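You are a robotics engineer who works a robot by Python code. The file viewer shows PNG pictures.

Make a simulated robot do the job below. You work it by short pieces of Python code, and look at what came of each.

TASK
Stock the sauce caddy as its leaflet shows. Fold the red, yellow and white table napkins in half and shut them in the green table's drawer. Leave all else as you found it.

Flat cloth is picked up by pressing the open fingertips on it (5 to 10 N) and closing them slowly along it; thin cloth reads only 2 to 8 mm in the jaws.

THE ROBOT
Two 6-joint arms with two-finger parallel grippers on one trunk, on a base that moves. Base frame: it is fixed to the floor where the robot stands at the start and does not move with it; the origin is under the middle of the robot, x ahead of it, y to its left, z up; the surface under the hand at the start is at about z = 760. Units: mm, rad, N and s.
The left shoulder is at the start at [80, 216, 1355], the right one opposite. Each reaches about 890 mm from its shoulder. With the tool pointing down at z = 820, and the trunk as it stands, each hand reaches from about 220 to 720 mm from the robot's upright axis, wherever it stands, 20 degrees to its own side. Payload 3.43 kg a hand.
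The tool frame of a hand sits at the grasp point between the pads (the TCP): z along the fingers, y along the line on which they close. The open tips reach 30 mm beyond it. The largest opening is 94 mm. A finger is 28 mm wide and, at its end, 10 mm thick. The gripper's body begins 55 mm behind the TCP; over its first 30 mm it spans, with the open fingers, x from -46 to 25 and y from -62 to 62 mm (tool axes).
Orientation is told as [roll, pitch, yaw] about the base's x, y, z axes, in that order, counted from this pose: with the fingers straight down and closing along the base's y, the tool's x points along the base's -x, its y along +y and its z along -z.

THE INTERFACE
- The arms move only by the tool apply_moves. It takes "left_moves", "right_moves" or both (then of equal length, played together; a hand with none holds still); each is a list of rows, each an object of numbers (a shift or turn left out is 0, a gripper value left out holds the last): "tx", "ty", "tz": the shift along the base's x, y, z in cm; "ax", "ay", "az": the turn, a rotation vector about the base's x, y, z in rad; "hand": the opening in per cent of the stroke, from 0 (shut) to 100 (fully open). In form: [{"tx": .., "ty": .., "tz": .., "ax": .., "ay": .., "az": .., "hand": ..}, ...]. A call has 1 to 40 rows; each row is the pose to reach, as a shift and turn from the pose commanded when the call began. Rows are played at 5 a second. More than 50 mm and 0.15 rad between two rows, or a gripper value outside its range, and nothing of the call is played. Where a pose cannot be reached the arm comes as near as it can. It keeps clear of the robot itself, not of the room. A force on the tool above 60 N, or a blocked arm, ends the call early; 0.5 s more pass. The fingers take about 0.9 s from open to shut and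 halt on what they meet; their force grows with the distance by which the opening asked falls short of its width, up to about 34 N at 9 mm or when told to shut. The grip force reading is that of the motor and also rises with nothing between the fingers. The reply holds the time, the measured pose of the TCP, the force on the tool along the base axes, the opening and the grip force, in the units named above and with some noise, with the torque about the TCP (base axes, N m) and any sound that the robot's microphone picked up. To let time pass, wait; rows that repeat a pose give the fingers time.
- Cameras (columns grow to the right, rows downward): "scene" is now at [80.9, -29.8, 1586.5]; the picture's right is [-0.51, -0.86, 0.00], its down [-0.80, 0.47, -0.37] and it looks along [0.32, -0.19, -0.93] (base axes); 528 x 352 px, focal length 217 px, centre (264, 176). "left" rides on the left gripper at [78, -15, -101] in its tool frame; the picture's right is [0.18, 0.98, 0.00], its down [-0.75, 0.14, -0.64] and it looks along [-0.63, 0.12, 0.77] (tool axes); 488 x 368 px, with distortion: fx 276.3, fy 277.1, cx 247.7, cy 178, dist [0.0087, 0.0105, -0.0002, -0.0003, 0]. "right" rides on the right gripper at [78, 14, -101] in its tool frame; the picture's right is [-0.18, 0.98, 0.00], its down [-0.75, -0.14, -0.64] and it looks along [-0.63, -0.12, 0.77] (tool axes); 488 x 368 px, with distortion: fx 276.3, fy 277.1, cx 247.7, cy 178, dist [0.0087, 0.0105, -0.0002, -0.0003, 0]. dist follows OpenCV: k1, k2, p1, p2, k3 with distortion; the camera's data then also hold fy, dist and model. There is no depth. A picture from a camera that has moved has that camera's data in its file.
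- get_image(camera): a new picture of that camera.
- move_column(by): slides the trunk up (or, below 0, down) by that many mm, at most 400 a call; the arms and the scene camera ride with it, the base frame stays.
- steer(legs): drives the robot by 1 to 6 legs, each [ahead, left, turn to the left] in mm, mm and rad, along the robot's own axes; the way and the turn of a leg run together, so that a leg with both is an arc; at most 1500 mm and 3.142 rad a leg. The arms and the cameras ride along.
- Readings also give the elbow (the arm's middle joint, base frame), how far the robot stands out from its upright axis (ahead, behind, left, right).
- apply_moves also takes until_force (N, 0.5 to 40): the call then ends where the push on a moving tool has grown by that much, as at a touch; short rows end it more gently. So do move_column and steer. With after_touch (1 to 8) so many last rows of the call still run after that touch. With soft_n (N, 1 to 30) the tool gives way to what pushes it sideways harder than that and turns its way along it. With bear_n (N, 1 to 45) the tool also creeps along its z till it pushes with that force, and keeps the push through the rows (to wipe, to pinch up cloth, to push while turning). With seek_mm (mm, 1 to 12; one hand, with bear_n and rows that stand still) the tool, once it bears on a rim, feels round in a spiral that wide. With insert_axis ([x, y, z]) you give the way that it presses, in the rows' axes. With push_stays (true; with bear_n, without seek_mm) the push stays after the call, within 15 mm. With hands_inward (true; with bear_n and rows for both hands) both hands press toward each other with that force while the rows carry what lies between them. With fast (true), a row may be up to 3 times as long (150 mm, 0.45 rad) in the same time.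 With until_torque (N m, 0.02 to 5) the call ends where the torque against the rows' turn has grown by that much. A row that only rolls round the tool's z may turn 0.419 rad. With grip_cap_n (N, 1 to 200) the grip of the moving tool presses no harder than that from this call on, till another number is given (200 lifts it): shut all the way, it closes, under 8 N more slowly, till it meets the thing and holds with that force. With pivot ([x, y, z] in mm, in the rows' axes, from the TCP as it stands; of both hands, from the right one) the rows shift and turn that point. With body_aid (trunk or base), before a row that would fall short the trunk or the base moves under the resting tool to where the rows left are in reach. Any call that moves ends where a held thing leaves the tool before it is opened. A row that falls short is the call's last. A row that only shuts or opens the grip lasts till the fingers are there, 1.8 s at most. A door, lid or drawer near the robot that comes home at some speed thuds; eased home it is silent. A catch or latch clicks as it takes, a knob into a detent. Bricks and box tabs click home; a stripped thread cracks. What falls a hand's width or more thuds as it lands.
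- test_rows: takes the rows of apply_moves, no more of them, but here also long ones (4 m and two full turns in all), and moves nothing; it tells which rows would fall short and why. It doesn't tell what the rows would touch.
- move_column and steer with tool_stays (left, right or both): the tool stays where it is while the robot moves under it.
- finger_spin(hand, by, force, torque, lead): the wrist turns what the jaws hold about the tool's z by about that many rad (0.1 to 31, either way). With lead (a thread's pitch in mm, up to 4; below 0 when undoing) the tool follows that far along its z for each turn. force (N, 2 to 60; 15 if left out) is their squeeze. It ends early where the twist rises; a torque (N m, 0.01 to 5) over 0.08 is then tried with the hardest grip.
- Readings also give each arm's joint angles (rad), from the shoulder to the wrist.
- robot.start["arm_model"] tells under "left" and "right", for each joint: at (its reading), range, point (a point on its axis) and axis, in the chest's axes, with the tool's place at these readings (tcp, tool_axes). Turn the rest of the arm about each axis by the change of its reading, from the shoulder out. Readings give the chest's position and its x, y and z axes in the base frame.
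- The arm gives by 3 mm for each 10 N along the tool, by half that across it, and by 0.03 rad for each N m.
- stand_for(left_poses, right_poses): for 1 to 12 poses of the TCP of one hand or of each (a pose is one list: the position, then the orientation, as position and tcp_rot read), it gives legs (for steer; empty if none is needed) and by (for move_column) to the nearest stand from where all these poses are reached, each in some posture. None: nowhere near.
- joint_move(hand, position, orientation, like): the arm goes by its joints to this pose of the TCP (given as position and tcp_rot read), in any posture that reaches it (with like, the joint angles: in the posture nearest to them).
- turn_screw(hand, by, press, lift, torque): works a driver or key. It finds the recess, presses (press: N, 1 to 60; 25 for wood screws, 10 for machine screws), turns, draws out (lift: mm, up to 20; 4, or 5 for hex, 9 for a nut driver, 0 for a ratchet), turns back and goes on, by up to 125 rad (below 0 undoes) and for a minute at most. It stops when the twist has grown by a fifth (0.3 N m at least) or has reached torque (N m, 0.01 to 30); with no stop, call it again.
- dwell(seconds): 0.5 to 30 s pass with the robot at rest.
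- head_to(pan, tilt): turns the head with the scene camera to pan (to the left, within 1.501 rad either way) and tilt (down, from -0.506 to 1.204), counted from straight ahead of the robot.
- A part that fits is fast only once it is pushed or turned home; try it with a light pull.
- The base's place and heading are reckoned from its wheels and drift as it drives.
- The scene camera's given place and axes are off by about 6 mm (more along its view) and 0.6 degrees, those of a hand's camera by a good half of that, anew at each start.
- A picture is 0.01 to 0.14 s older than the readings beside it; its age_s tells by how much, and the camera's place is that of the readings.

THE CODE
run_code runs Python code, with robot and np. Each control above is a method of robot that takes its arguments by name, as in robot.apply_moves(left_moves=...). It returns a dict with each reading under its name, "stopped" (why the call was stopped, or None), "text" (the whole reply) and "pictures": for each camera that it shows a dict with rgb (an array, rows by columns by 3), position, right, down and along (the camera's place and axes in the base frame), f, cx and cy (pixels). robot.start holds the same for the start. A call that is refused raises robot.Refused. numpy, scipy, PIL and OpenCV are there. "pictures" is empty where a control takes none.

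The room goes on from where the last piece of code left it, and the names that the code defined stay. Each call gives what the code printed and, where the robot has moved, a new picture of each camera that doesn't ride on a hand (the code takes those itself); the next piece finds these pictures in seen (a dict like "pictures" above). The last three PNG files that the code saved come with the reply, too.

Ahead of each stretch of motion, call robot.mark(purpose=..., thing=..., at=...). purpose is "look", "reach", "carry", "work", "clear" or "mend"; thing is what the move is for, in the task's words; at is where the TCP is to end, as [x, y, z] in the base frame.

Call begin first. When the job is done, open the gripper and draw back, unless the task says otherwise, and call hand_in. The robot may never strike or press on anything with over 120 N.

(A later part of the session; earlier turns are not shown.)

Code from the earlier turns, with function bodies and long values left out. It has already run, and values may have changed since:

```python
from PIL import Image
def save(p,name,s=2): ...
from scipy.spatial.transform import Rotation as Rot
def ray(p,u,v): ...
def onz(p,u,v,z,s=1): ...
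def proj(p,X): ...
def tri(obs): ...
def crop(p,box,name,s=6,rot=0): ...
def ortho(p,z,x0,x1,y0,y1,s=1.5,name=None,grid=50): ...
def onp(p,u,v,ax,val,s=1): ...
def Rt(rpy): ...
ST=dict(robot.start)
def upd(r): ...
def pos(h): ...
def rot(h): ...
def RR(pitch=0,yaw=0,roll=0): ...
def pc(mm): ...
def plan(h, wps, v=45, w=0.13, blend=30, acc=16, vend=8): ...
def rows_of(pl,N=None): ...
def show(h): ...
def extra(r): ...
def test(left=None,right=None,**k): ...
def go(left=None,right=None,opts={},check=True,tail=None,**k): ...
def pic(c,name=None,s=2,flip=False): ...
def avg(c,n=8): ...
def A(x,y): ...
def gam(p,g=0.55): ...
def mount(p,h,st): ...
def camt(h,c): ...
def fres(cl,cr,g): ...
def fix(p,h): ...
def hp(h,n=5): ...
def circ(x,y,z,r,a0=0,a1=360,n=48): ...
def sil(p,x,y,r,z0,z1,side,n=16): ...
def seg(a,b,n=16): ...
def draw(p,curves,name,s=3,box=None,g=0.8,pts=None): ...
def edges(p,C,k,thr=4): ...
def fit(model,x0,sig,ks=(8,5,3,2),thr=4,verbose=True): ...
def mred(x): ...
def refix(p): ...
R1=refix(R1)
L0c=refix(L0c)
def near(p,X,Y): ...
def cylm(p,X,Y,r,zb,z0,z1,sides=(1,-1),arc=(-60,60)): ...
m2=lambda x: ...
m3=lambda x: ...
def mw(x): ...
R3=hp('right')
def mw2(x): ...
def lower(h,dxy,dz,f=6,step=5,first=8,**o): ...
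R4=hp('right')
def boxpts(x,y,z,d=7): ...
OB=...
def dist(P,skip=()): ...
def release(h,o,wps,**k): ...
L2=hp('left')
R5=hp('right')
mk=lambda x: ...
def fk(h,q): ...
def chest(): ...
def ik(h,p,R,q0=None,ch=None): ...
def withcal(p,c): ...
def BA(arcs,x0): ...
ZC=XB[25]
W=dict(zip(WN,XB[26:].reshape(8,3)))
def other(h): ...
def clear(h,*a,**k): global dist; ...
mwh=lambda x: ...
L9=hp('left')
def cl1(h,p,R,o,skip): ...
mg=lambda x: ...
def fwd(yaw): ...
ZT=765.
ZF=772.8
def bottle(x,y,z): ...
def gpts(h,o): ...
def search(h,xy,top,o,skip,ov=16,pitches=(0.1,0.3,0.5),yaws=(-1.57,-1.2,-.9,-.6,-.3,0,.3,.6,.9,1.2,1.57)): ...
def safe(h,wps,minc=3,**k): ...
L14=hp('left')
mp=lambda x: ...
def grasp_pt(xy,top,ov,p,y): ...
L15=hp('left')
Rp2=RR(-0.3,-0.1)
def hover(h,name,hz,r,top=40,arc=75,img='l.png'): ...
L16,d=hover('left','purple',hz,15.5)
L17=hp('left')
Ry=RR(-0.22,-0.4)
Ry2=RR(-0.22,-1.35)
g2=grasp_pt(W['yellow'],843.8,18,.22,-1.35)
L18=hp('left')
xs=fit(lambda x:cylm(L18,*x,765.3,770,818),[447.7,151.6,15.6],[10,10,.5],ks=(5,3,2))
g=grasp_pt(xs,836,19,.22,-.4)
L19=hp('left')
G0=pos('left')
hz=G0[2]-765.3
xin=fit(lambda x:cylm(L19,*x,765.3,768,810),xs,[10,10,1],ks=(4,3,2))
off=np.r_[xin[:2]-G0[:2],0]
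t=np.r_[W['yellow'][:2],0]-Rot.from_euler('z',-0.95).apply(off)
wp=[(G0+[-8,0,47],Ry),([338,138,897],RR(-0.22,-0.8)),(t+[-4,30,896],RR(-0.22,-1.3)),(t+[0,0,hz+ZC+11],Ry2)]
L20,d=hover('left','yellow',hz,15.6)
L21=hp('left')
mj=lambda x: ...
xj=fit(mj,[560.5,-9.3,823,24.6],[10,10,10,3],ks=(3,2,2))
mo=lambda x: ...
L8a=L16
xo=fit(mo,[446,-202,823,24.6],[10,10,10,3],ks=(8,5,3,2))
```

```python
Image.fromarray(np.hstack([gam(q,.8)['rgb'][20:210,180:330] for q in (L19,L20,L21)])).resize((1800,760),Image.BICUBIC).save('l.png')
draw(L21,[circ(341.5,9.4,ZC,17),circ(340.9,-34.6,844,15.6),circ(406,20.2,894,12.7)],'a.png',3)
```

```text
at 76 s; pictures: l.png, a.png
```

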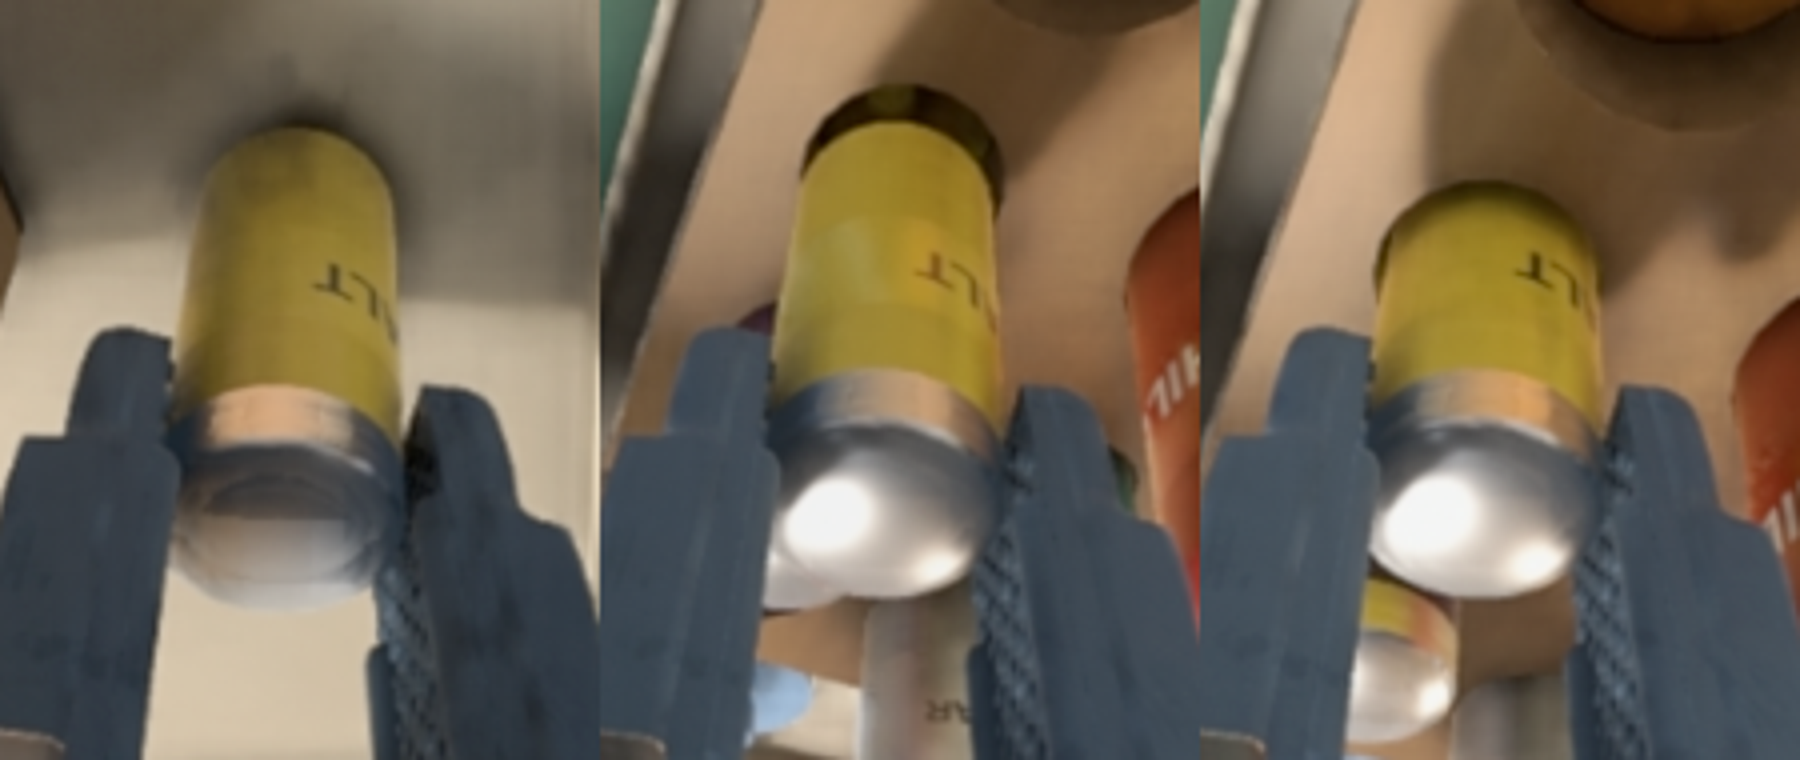

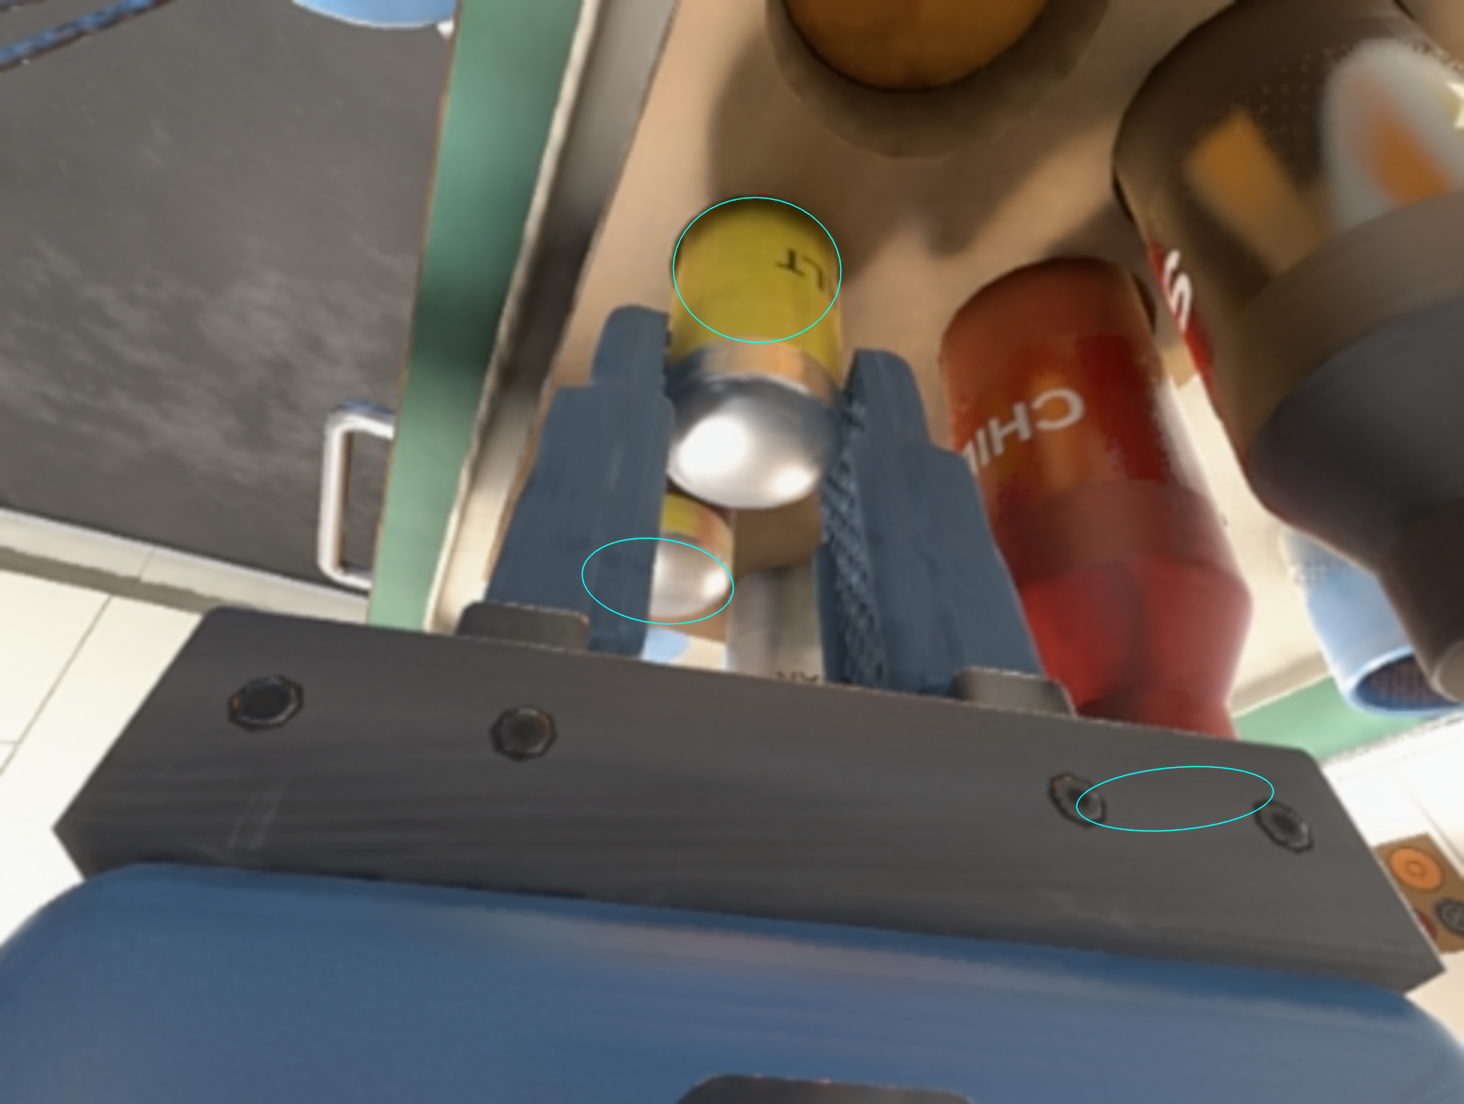

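```python
print('blue');search('left',W['blue'],829.3,55,('bjar','caddy'),ov=24,pitches=(.2,.25,.3),yaws=(-.95,-.9,-.85,-.8,-.75))
print('orange');search('right',W['orange'],829.3,55,('ojar','caddy'),ov=24,pitches=(.2,.25,.3),yaws=(.75,.8,.85,.9,.95))
OB['bjar']=[(561,-10.5,24.8,ZT,822)];OB['ojar']=[(447.5,-200,24.8,ZT,822)]
Rj=RR(-0.27,-0.85);g=grasp_pt((561,-10.5),821.5,24,.27,-.85)
wp=[([338,17,925],RR(-0.3,-1.3),pc(44)),([365,10,962],RR(-0.4,-1.1),pc(55)),([480,0,958],RR(-0.33,-0.9),pc(68)),(g+[-12,12,50],Rj,pc(72))]
safe('left',wp+[(g,Rj,pc(64))],start=(pos('left'),Ry2,pc(42)),blend=[25,40,50,10])
test(left=wp,blend=[25,40,50])
```

```text
blue
  0.2 -0.95:4(body-white) -0.9:4(body-white) -0.85:4(body-white) -0.8:5(body-white) -0.75:6(body-white)
  0.25 -0.95:4(finger-white) -0.9:5(finger-white) -0.85:7(body-white) -0.8:6(finger-purple) -0.75:4(finger-purple)
  0.3 -0.95:3(finger-white) -0.9:5(finger-white) -0.85:6(finger-purple) -0.8:4(finger-purple) -0.75:3(finger-purple)
orange
  0.2 0.75:5(body-black) 0.8:4(body-black) 0.85:4(body-black) 0.9:4(body-black) 0.95:3(body-black)
  0.25 0.75:5(finger-yellow) 0.8:7(finger-yellow) 0.85:6(finger-black) 0.9:5(finger-black) 0.95:3(finger-black)
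  0.3 0.75:4(finger-yellow) 0.8:5(finger-yellow) 0.85:6(finger-black) 0.9:4(finger-black) 0.95:3(finger-black)
finger-yellow 4 at [342.  14. 858.]; finger-bjar 7 at [558.  -7. 827.]; finger-red 8 at [342.  14. 858.]; body-red 13 at [342.  14. 858.]; finger-purple 13 at [342.  14. 858.]; body-black 20 at [342.  14. 858.]
11 every row is in reach
at 76 s; pictures: scene
```

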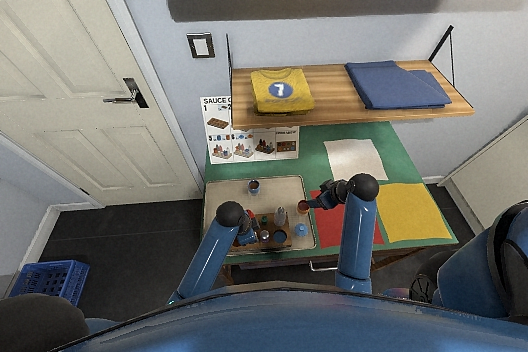

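```python
robot.mark(purpose='reach',thing='blue onion jar',at=list(map(float,g)))
release('left',42,wp,blend=[25,40,50],v=38)
L22=hp('left')
mj1=lambda p,x:[(p,circ(x[0],x[1],x[2],x[3],near(p,x[0],x[1])+100,near(p,x[0],x[1])+260,24))]+cylm(p,x[0],x[1],x[3],765.3,775,816)
xj=fit(lambda x:mj1(L22,x),[561,-10.5,821.5,24.5],[10,10,3,1],ks=(3,2,2))
draw(L22,[C for p,C in mj1(L22,xj)],'l.png',3)
```

```text
left pos [545.7, 5.6, 876.8] rot [0.002, -0.271, -0.854] F [-1.5, 0.4, -0.1] open 70.6 grip 0.1 t 78.9
  >> None | left joints allow a turn about the tool's z of: [2.443, -3.316]
fit [561.46 -10.41 820.69  24.4 ] n 74 med res 0.24
at 79 s; pictures: scene, l.png
```

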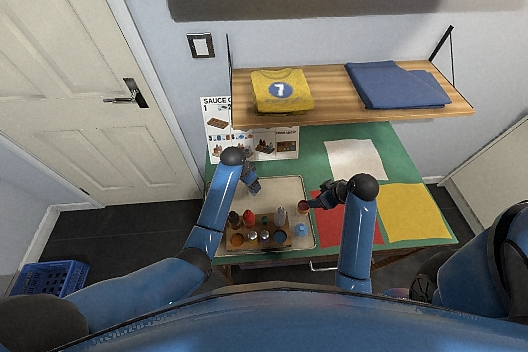

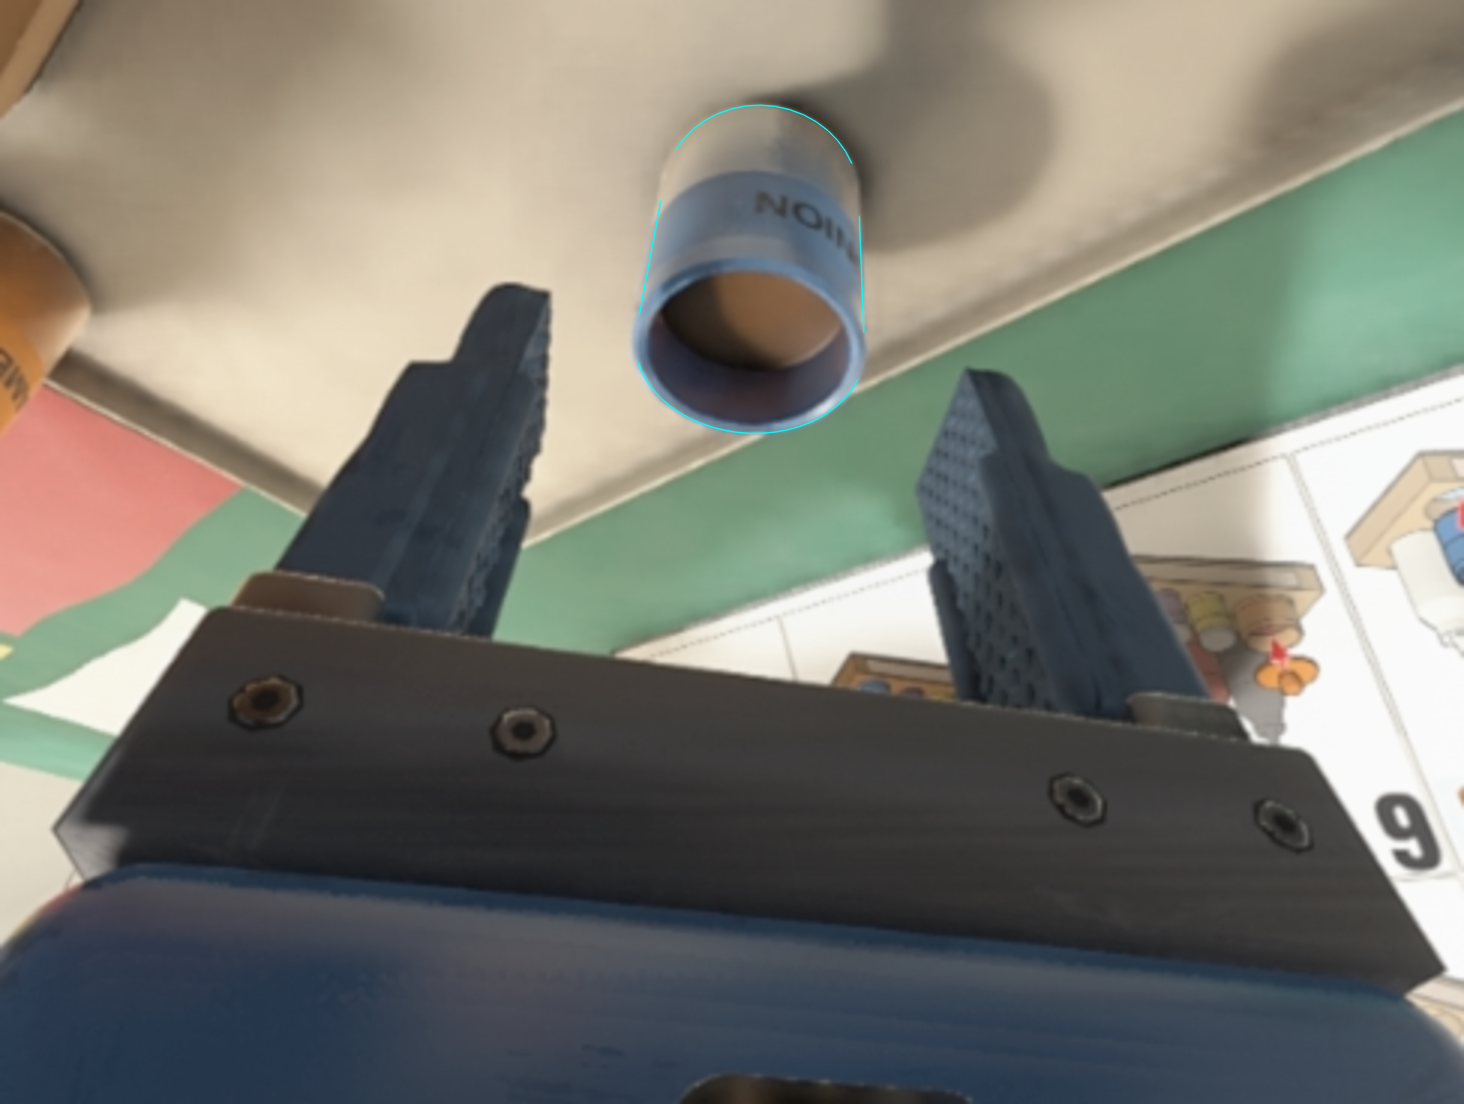

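```python
Rj=RR(-0.25,-0.85);g=grasp_pt(xj,821.3,24,.25,-.85)
go(left=[(g+[-1,1,24],Rj,pc(68)),(g,Rj,pc(63))],v=25,tail=0,opts=dict(grip_cap_n=200))
L23=hp('left');G0=pos('left');hz=G0[2]-765.3
xin=fit(lambda x:[(L23,circ(x[0],x[1],821,x[2],near(L23,*xj[:2])+140,near(L23,*xj[:2])+220,16))]+cylm(L23,*x,765.3,768,792),[xj[0],xj[1],24.5],[10,10,1],ks=(3,2))
off=np.r_[xin[:2]-G0[:2],0];print(off,hz)
t=np.r_[W['blue'][:2],0]-off
wp=[(G0+[0,0,25],Rj,None,10),([520,-25,915],Rj),([455,-37,936],Rj),([350,-38,936],Rj),(t+[-3,4,925],Rj),(t+[0,0,hz+ZC+12],Rj,None,20)]
clear('left',wp,skip=('bjar','table'),held=(25,hz),blend=28)
test(left=wp,blend=28,v=28,acc=7)
draw(L23,[C for p,C in cylm(L23,*xin,765.3,768,792)],'l.png',2)
```

```text
left pos [558.3, -7.6, 826.4] rot [-0.003, -0.248, -0.848] F [-0.5, -0.7, 1.6] open 49.2 grip 34.2 t 81.0
  >> None | left joints allow a turn about the tool's z of: [2.443, -3.316]
fit [561.46 -10.94  24.63] n 64 med res 0.31
[ 3.16 -3.34  0.  ] 61.10000000000002
finger-white 7 at [341. -89. 868.]; held-purple 11 at [339. -85. 910.]; held-caddy 13 at [341. -89. 868.]; held-red 13 at [408. -37. 936.]; held-white 16 at [408. -37. 936.]; finger-purple 17 at [341. -89. 868.]; finger-red 21 at [382. -38. 936.]; body-white 21 at [341. -89. 868.]
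18 every row is in reach
at 81 s; pictures: scene, l.png
```

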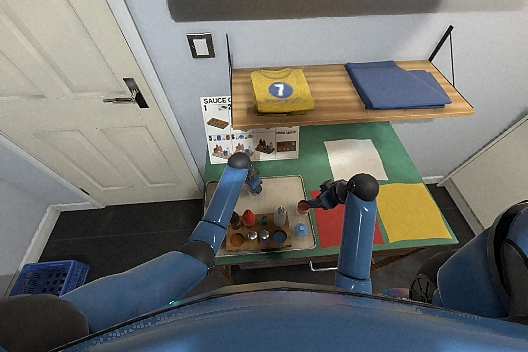

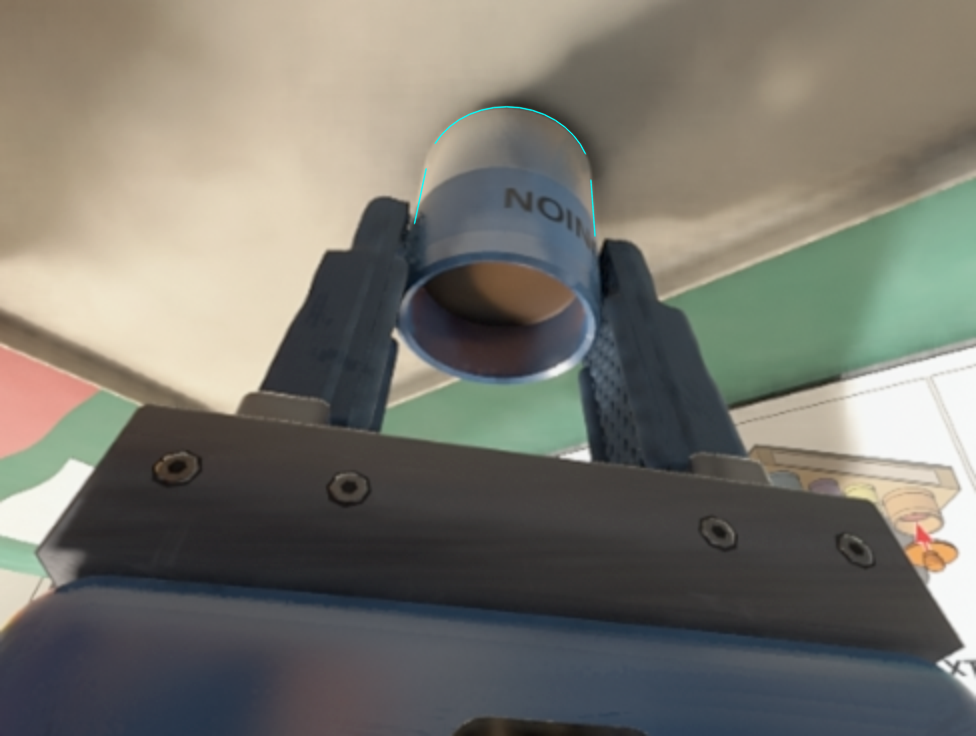

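```python
robot.mark(purpose='carry',thing='blue onion jar',at=list(map(float,t+[0,0,hz+ZF])))
go(left=wp,blend=28,v=28,acc=7)
L24,d=hover('left','blue',hz,24.6,top=27)
Image.fromarray(np.hstack([gam(q,.8)['rgb'][20:210,180:330] for q in (L23,L24)])).resize((1200,760),Image.BICUBIC).save('a.png')
```

```text
left pos [341.5, -88.6, 868.4] rot [-0.002, -0.248, -0.848] F [0.6, -0.7, 0.3] open 49.2 grip 33.6 t 85.0
  >> None | left joints allow a turn about the tool's z of: [2.967, -2.967]
fit [345.25 -92.53  25.41] n 50 med res 0.24
fit [344.02 -92.52] n 24 med res 0.2
well known [344.45 -92.35  25.89] offset to go [-1.23  0.01]
at 85 s; pictures: scene, l.png, a.png
```

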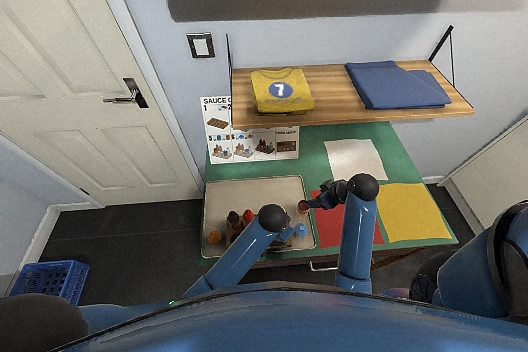

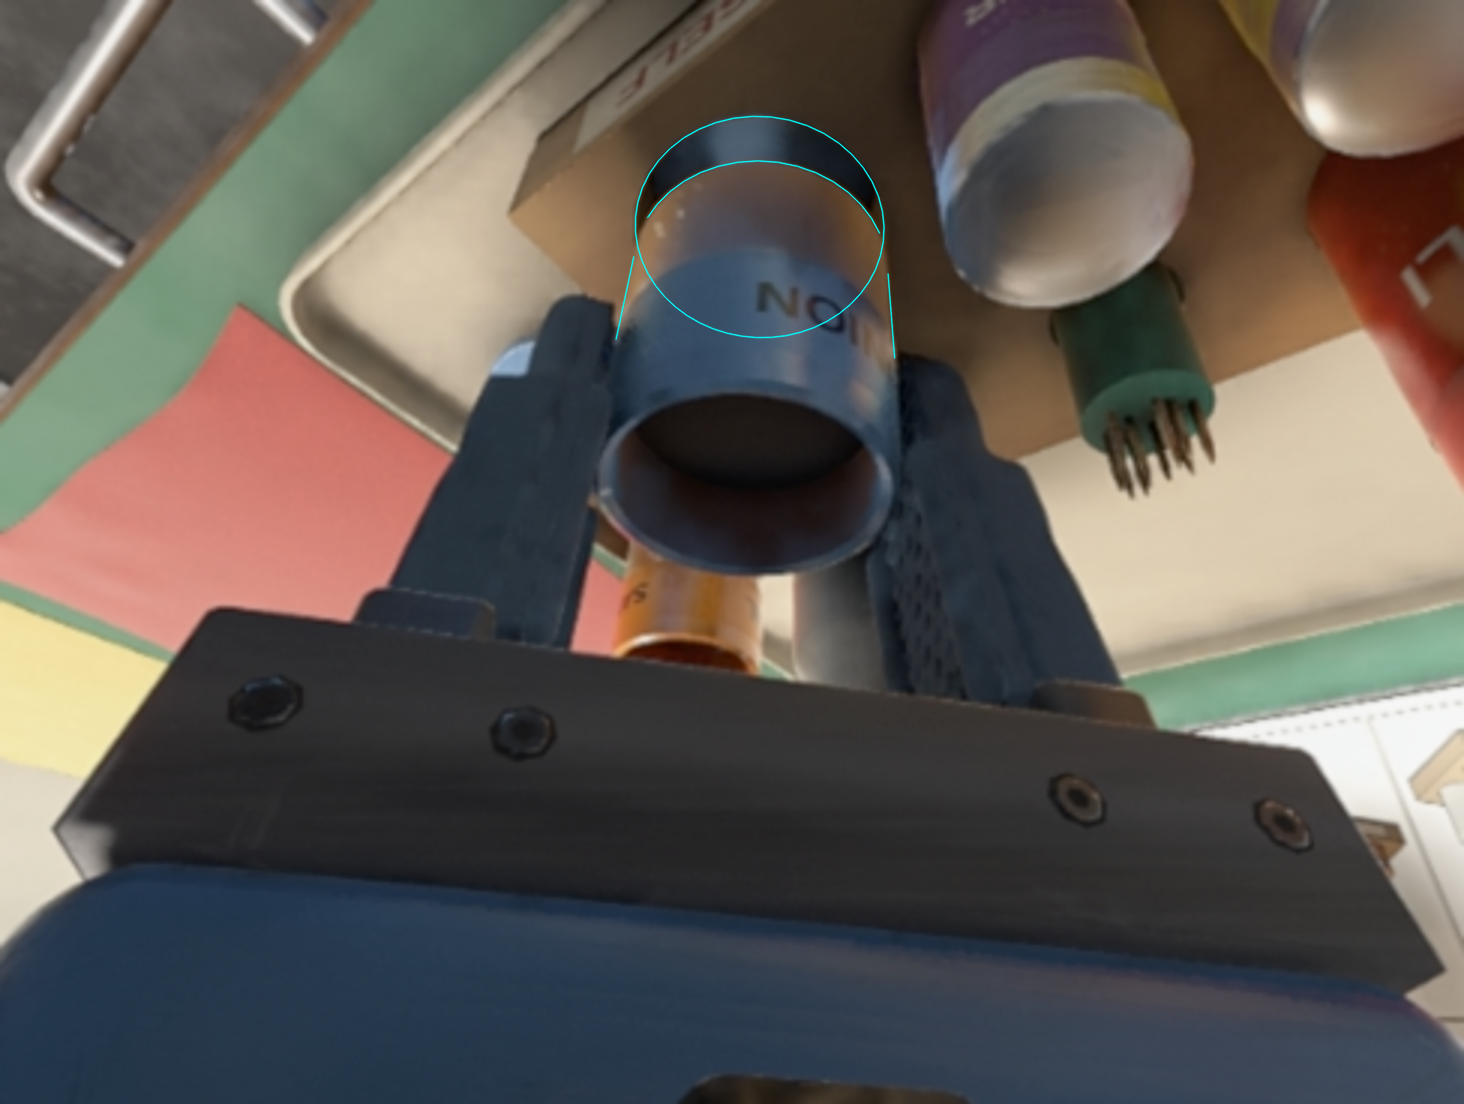

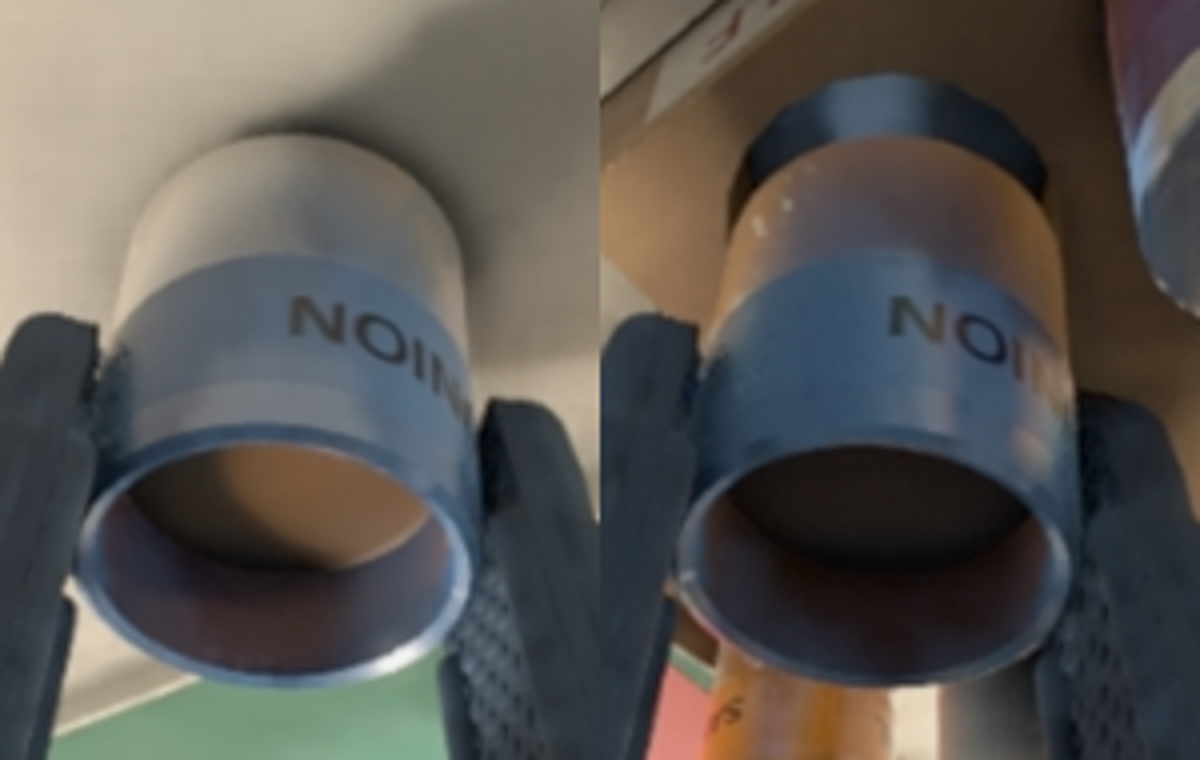

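```python
lower('left',(-0.8,-0.4),-37,first=4,f=5,step=4)
print('rise vs pick',pos('left')[2]-G0[2])
L25=hp('left');save(gam(L25,.8),'l.png',2)
```

```text
left pos [341.2, -89.3, 834.2] rot [-0.002, -0.25, -0.848] F [1.1, -0.2, 0.6] open 49.2 grip 33.7 t 87.7
  >> stopped in row 10 (left hand): the force on the tool changed by as much as was asked; the commanded pose now lies on the row's line, as far along as the tool got | left joints allow a turn about the tool's z of: [2.967, -2.967] / stopped in row 10 (left hand): the force on the tool changed by as much as was asked; the commanded pose now lies on the row's line, as far along as the tool got
rise vs pick 7.800000000000068
at 88 s; pictures: scene, l.png
```

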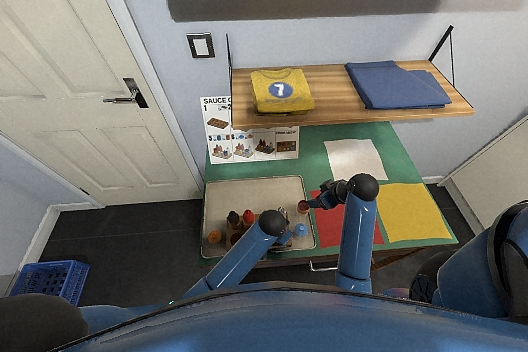

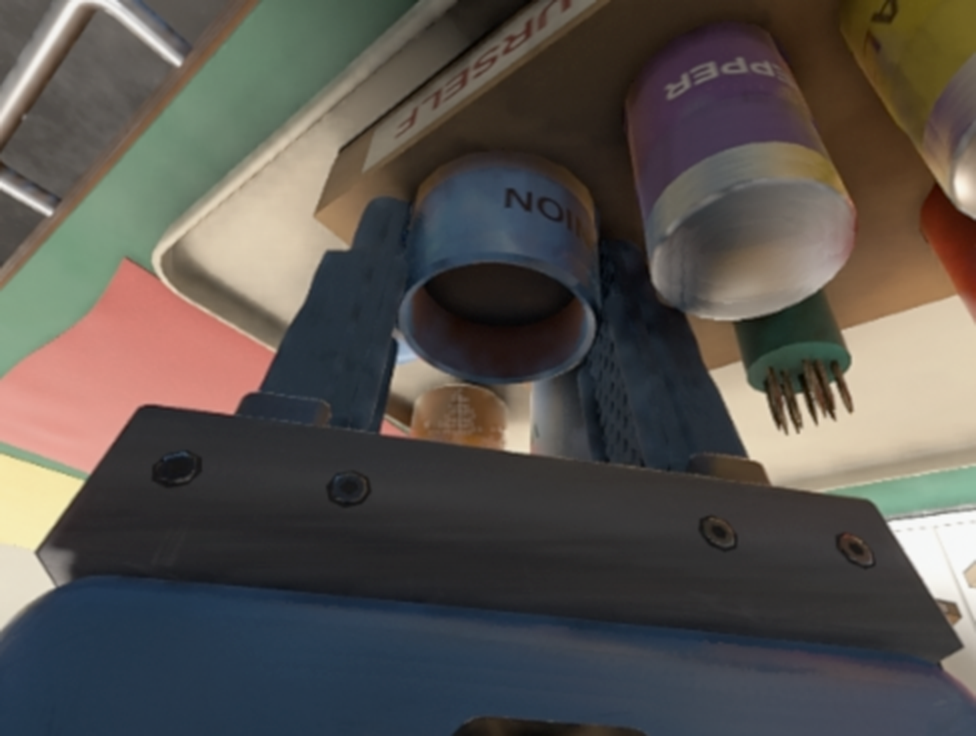

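```python
OB['bjar']=[(344.3,-92.4,24.7,ZF,829.3)]
wp=[([339,-88,890],Rj,pc(55)),([318,-50,905],RR(-0.3,-0.7),pc(52)),([322,150,905],RR(-0.3,-0.5),pc(45)),([350,225,880],RR(-0.3,-0.5),pc(40))]
safe('left',wp,start=(pos('left'),Rj,pc(55)),blend=[20,30,50],minc=2)
robot.mark(purpose='clear',thing='blue onion jar',at=[350,225,880])
release('left',55,wp,blend=[20,30,50],v=40)
Ro=RR(-0.25,0.8);g=grasp_pt((447.5,-200),821.3,24,.25,.8)
wp=[(g+[-10,-12,48],Ro,pc(72))]
safe('right',wp+[(g,Ro,pc(63))])
robot.mark(purpose='reach',thing='orange sambal jar',at=list(map(float,g)))
go(right=wp,v=30)
R8=hp('right');L26=hp('left')
xo=fit(lambda x:mj1(R8,x),[447.5,-200,821.3,24.6],[10,10,2,.5],ks=(5,3,2,2))
draw(R8,[C for p,C in mj1(R8,xo)],'r.png',3)
draw(L26,[circ(376,158,770,26),circ(376,158,792,8)],'l.png',3)
```

```text
finger-bjar 2 at [341. -89. 852.]; body-white 6 at [341. -89. 834.]; finger-white 7 at [341. -89. 834.]; finger-purple 8 at [341. -89. 834.]; finger-caddy 8 at [341. -89. 834.]
left pos [348.7, 225.4, 879.5] rot [0.0, -0.304, -0.503] F [-0.5, 0.1, 0.0] open 41.2 grip 0.1 t 91.1
  >> None | left joints allow a turn about the tool's z of: [2.269, -3.491]
finger-ojar 7 at [ 444. -203.  827.]; finger-blid 25 at [ 444. -203.  827.]
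right pos [434.5, -215.3, 874.5] rot [0.0, -0.248, 0.801] F [-0.5, -0.1, 1.5] open 72.5 grip 0.1 t 92.6
  >> None | right joints allow a turn about the tool's z of: [3.84, -2.094]
fit [ 448.16 -199.61  818.23   25.15] n 74 med res 0.25
at 93 s; pictures: scene, r.png, l.png
```

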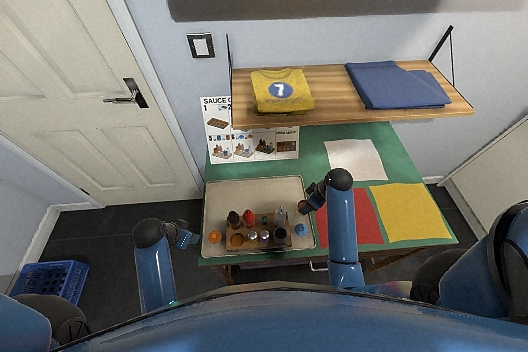

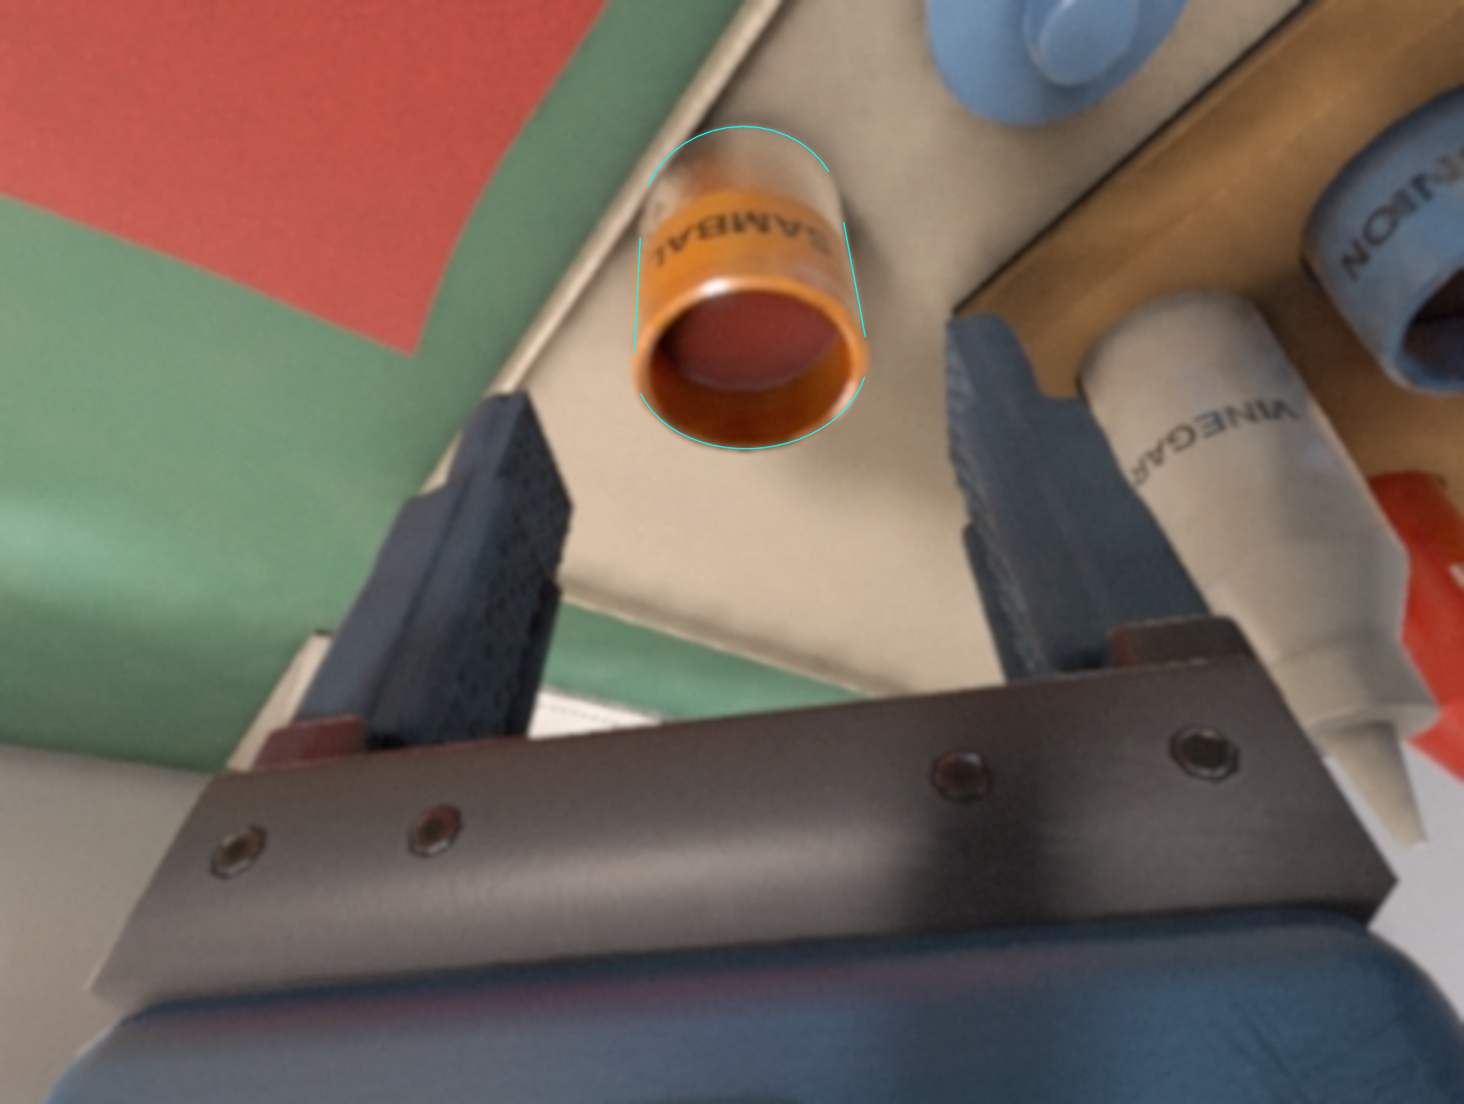

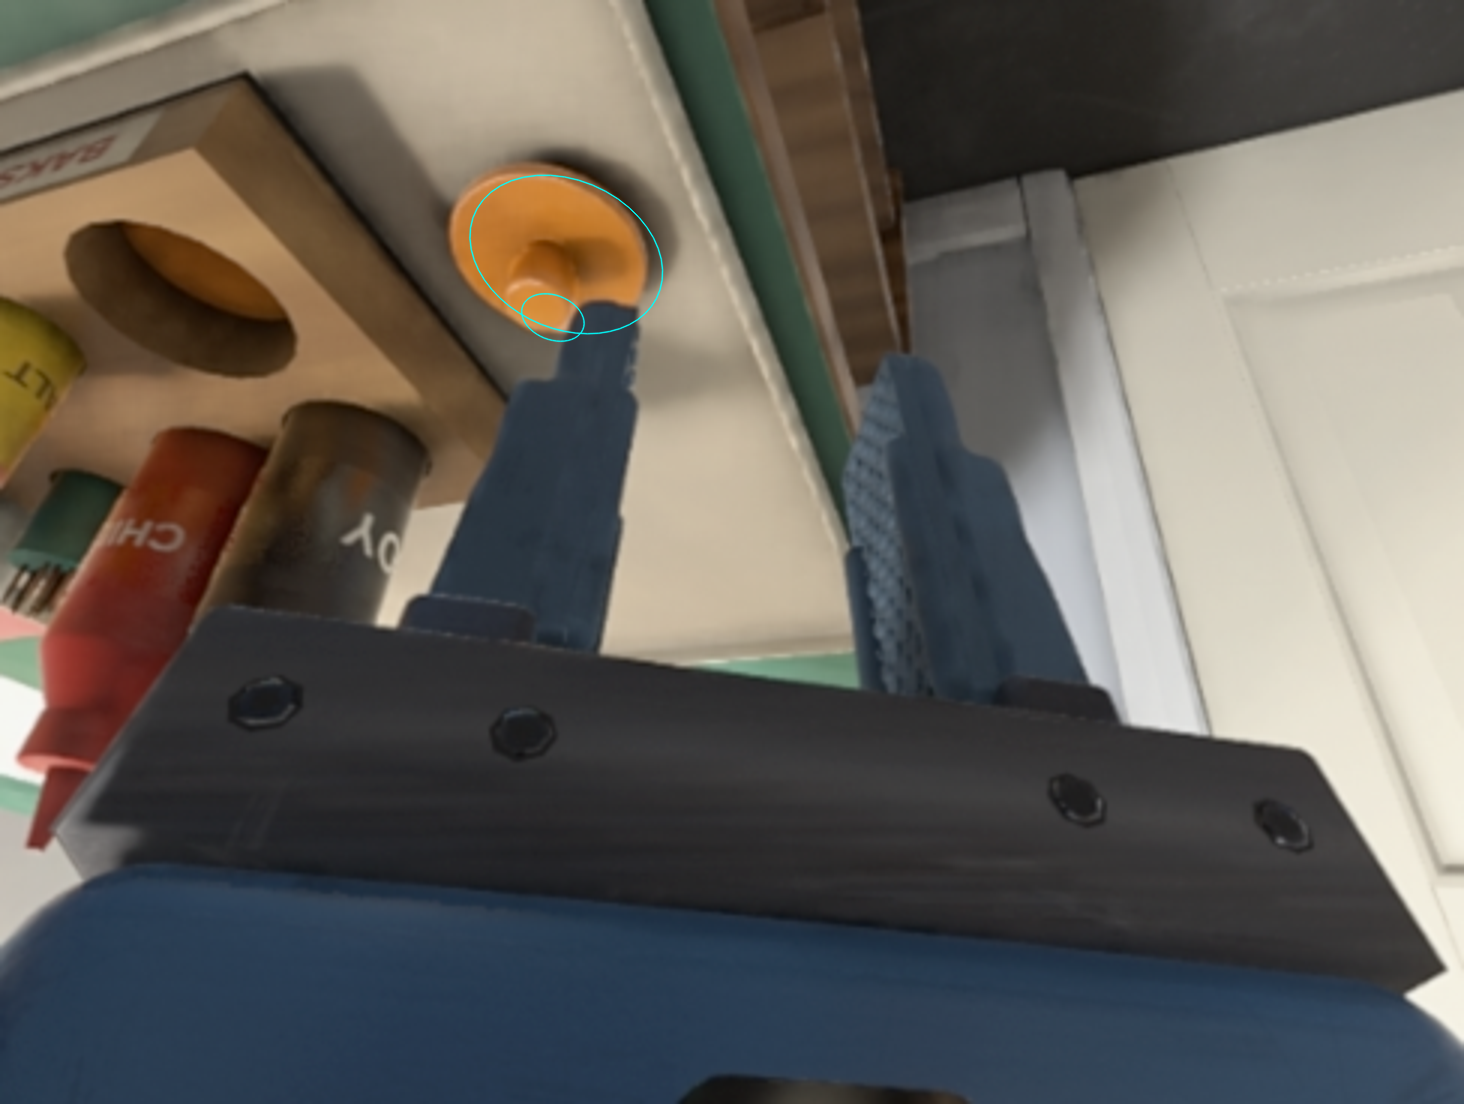

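```python
g=grasp_pt((447.7,-200),821,24,.25,.8)
go(right=[(g+[-1,-1,24],Ro,pc(68)),(g,Ro,pc(63))],v=25,tail=0,opts=dict(grip_cap_n=200))
R9=hp('right');G0=pos('right');hz=G0[2]-765.3
xin=fit(lambda x:[(R9,circ(x[0],x[1],821,x[2],near(R9,*xo[:2])+140,near(R9,*xo[:2])+220,16))]+cylm(R9,*x,765.3,768,792),[xo[0],xo[1],24.7],[10,10,1],ks=(3,2))
off=np.r_[xin[:2]-G0[:2],0];print(off,hz)
t=np.r_[W['orange'][:2],0]-off
assert 47<ST['right_opening']<52
Ro2=RR(-0.25,0.82)
wp=[(G0+[0,0,25],Ro,None,10),([400,-195,900],Ro),([330,-140,924],Ro),([328,20,924],Ro2),(t+[-4,0,918],Ro2),(t+[0,0,hz+ZC+12],Ro2,None,20)]
safe('right',wp,skip=('ojar','table'),held=(25,hz),blend=35,minc=5)
robot.mark(purpose='carry',thing='orange sambal jar',at=list(map(float,t+[0,0,hz+ZF])))
go(right=wp,blend=35,v=30,acc=7)
R10,d=hover('right','orange',hz,24.7,top=27,img='r.png')
L27=hp('left');draw(L27,[circ(*W['orange'][:2],ZC,26)]+[C for p,C in cylm(L27,*(pos('right')+off)[:2],24.7,pos('right')[2]-hz,808,860)],'l.png',4,(0,30,180,240))
Image.fromarray(np.hstack([gam(q,.8)['rgb'][20:210,170:320] for q in (R9,R10)])).resize((1200,760),Image.BICUBIC).save('a.png')
```

```text
right pos [444.6, -202.9, 826.1] rot [-0.005, -0.251, 0.801] F [-1.4, -0.1, -1.0] open 49.4 grip 33.9 t 94.8
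  >> None | right joints allow a turn about the tool's z of: [3.84, -2.094]
fit [ 446.55 -199.44   24.25] n 66 med res 0.33
[1.95 3.46 0.  ] 60.80000000000007
finger-black 7 at [345.  64. 868.]; held-yellow 12 at [340.  58. 913.]; held-caddy 13 at [345.  64. 868.]; finger-red 14 at [345.  64. 868.]; held-black 17 at [345.  64. 868.]; finger-yellow 18 at [345.  64. 868.]; held-purple 19 at [329. -64. 924.]; body-black 21 at [345.  64. 868.]; finger-white 23 at [329. -94. 924.]
right pos [404.2, -193.3, 891.5] rot [0.002, -0.253, 0.798] F [1.2, 0.0, -1.7] open 11.2 grip 0.0 t 96.3
  >> stopped in row 6 (right hand): the held thing left the tool; the commanded pose is now the measured one | right joints allow a turn about the tool's z of: [3.665, -2.094] / stopped in row 6 (right hand): the held thing left the tool; the commanded pose is now the measured one
fit [366.1   87.49  24.66] n 9 med res 0.62
fit [347.83  70.8 ] n 8 med res 0.31
well known [346.68  67.13  26.  ] offset to go [-18.28 -16.69]
at 96 s; pictures: scene, r.png, l.png, a.png
```

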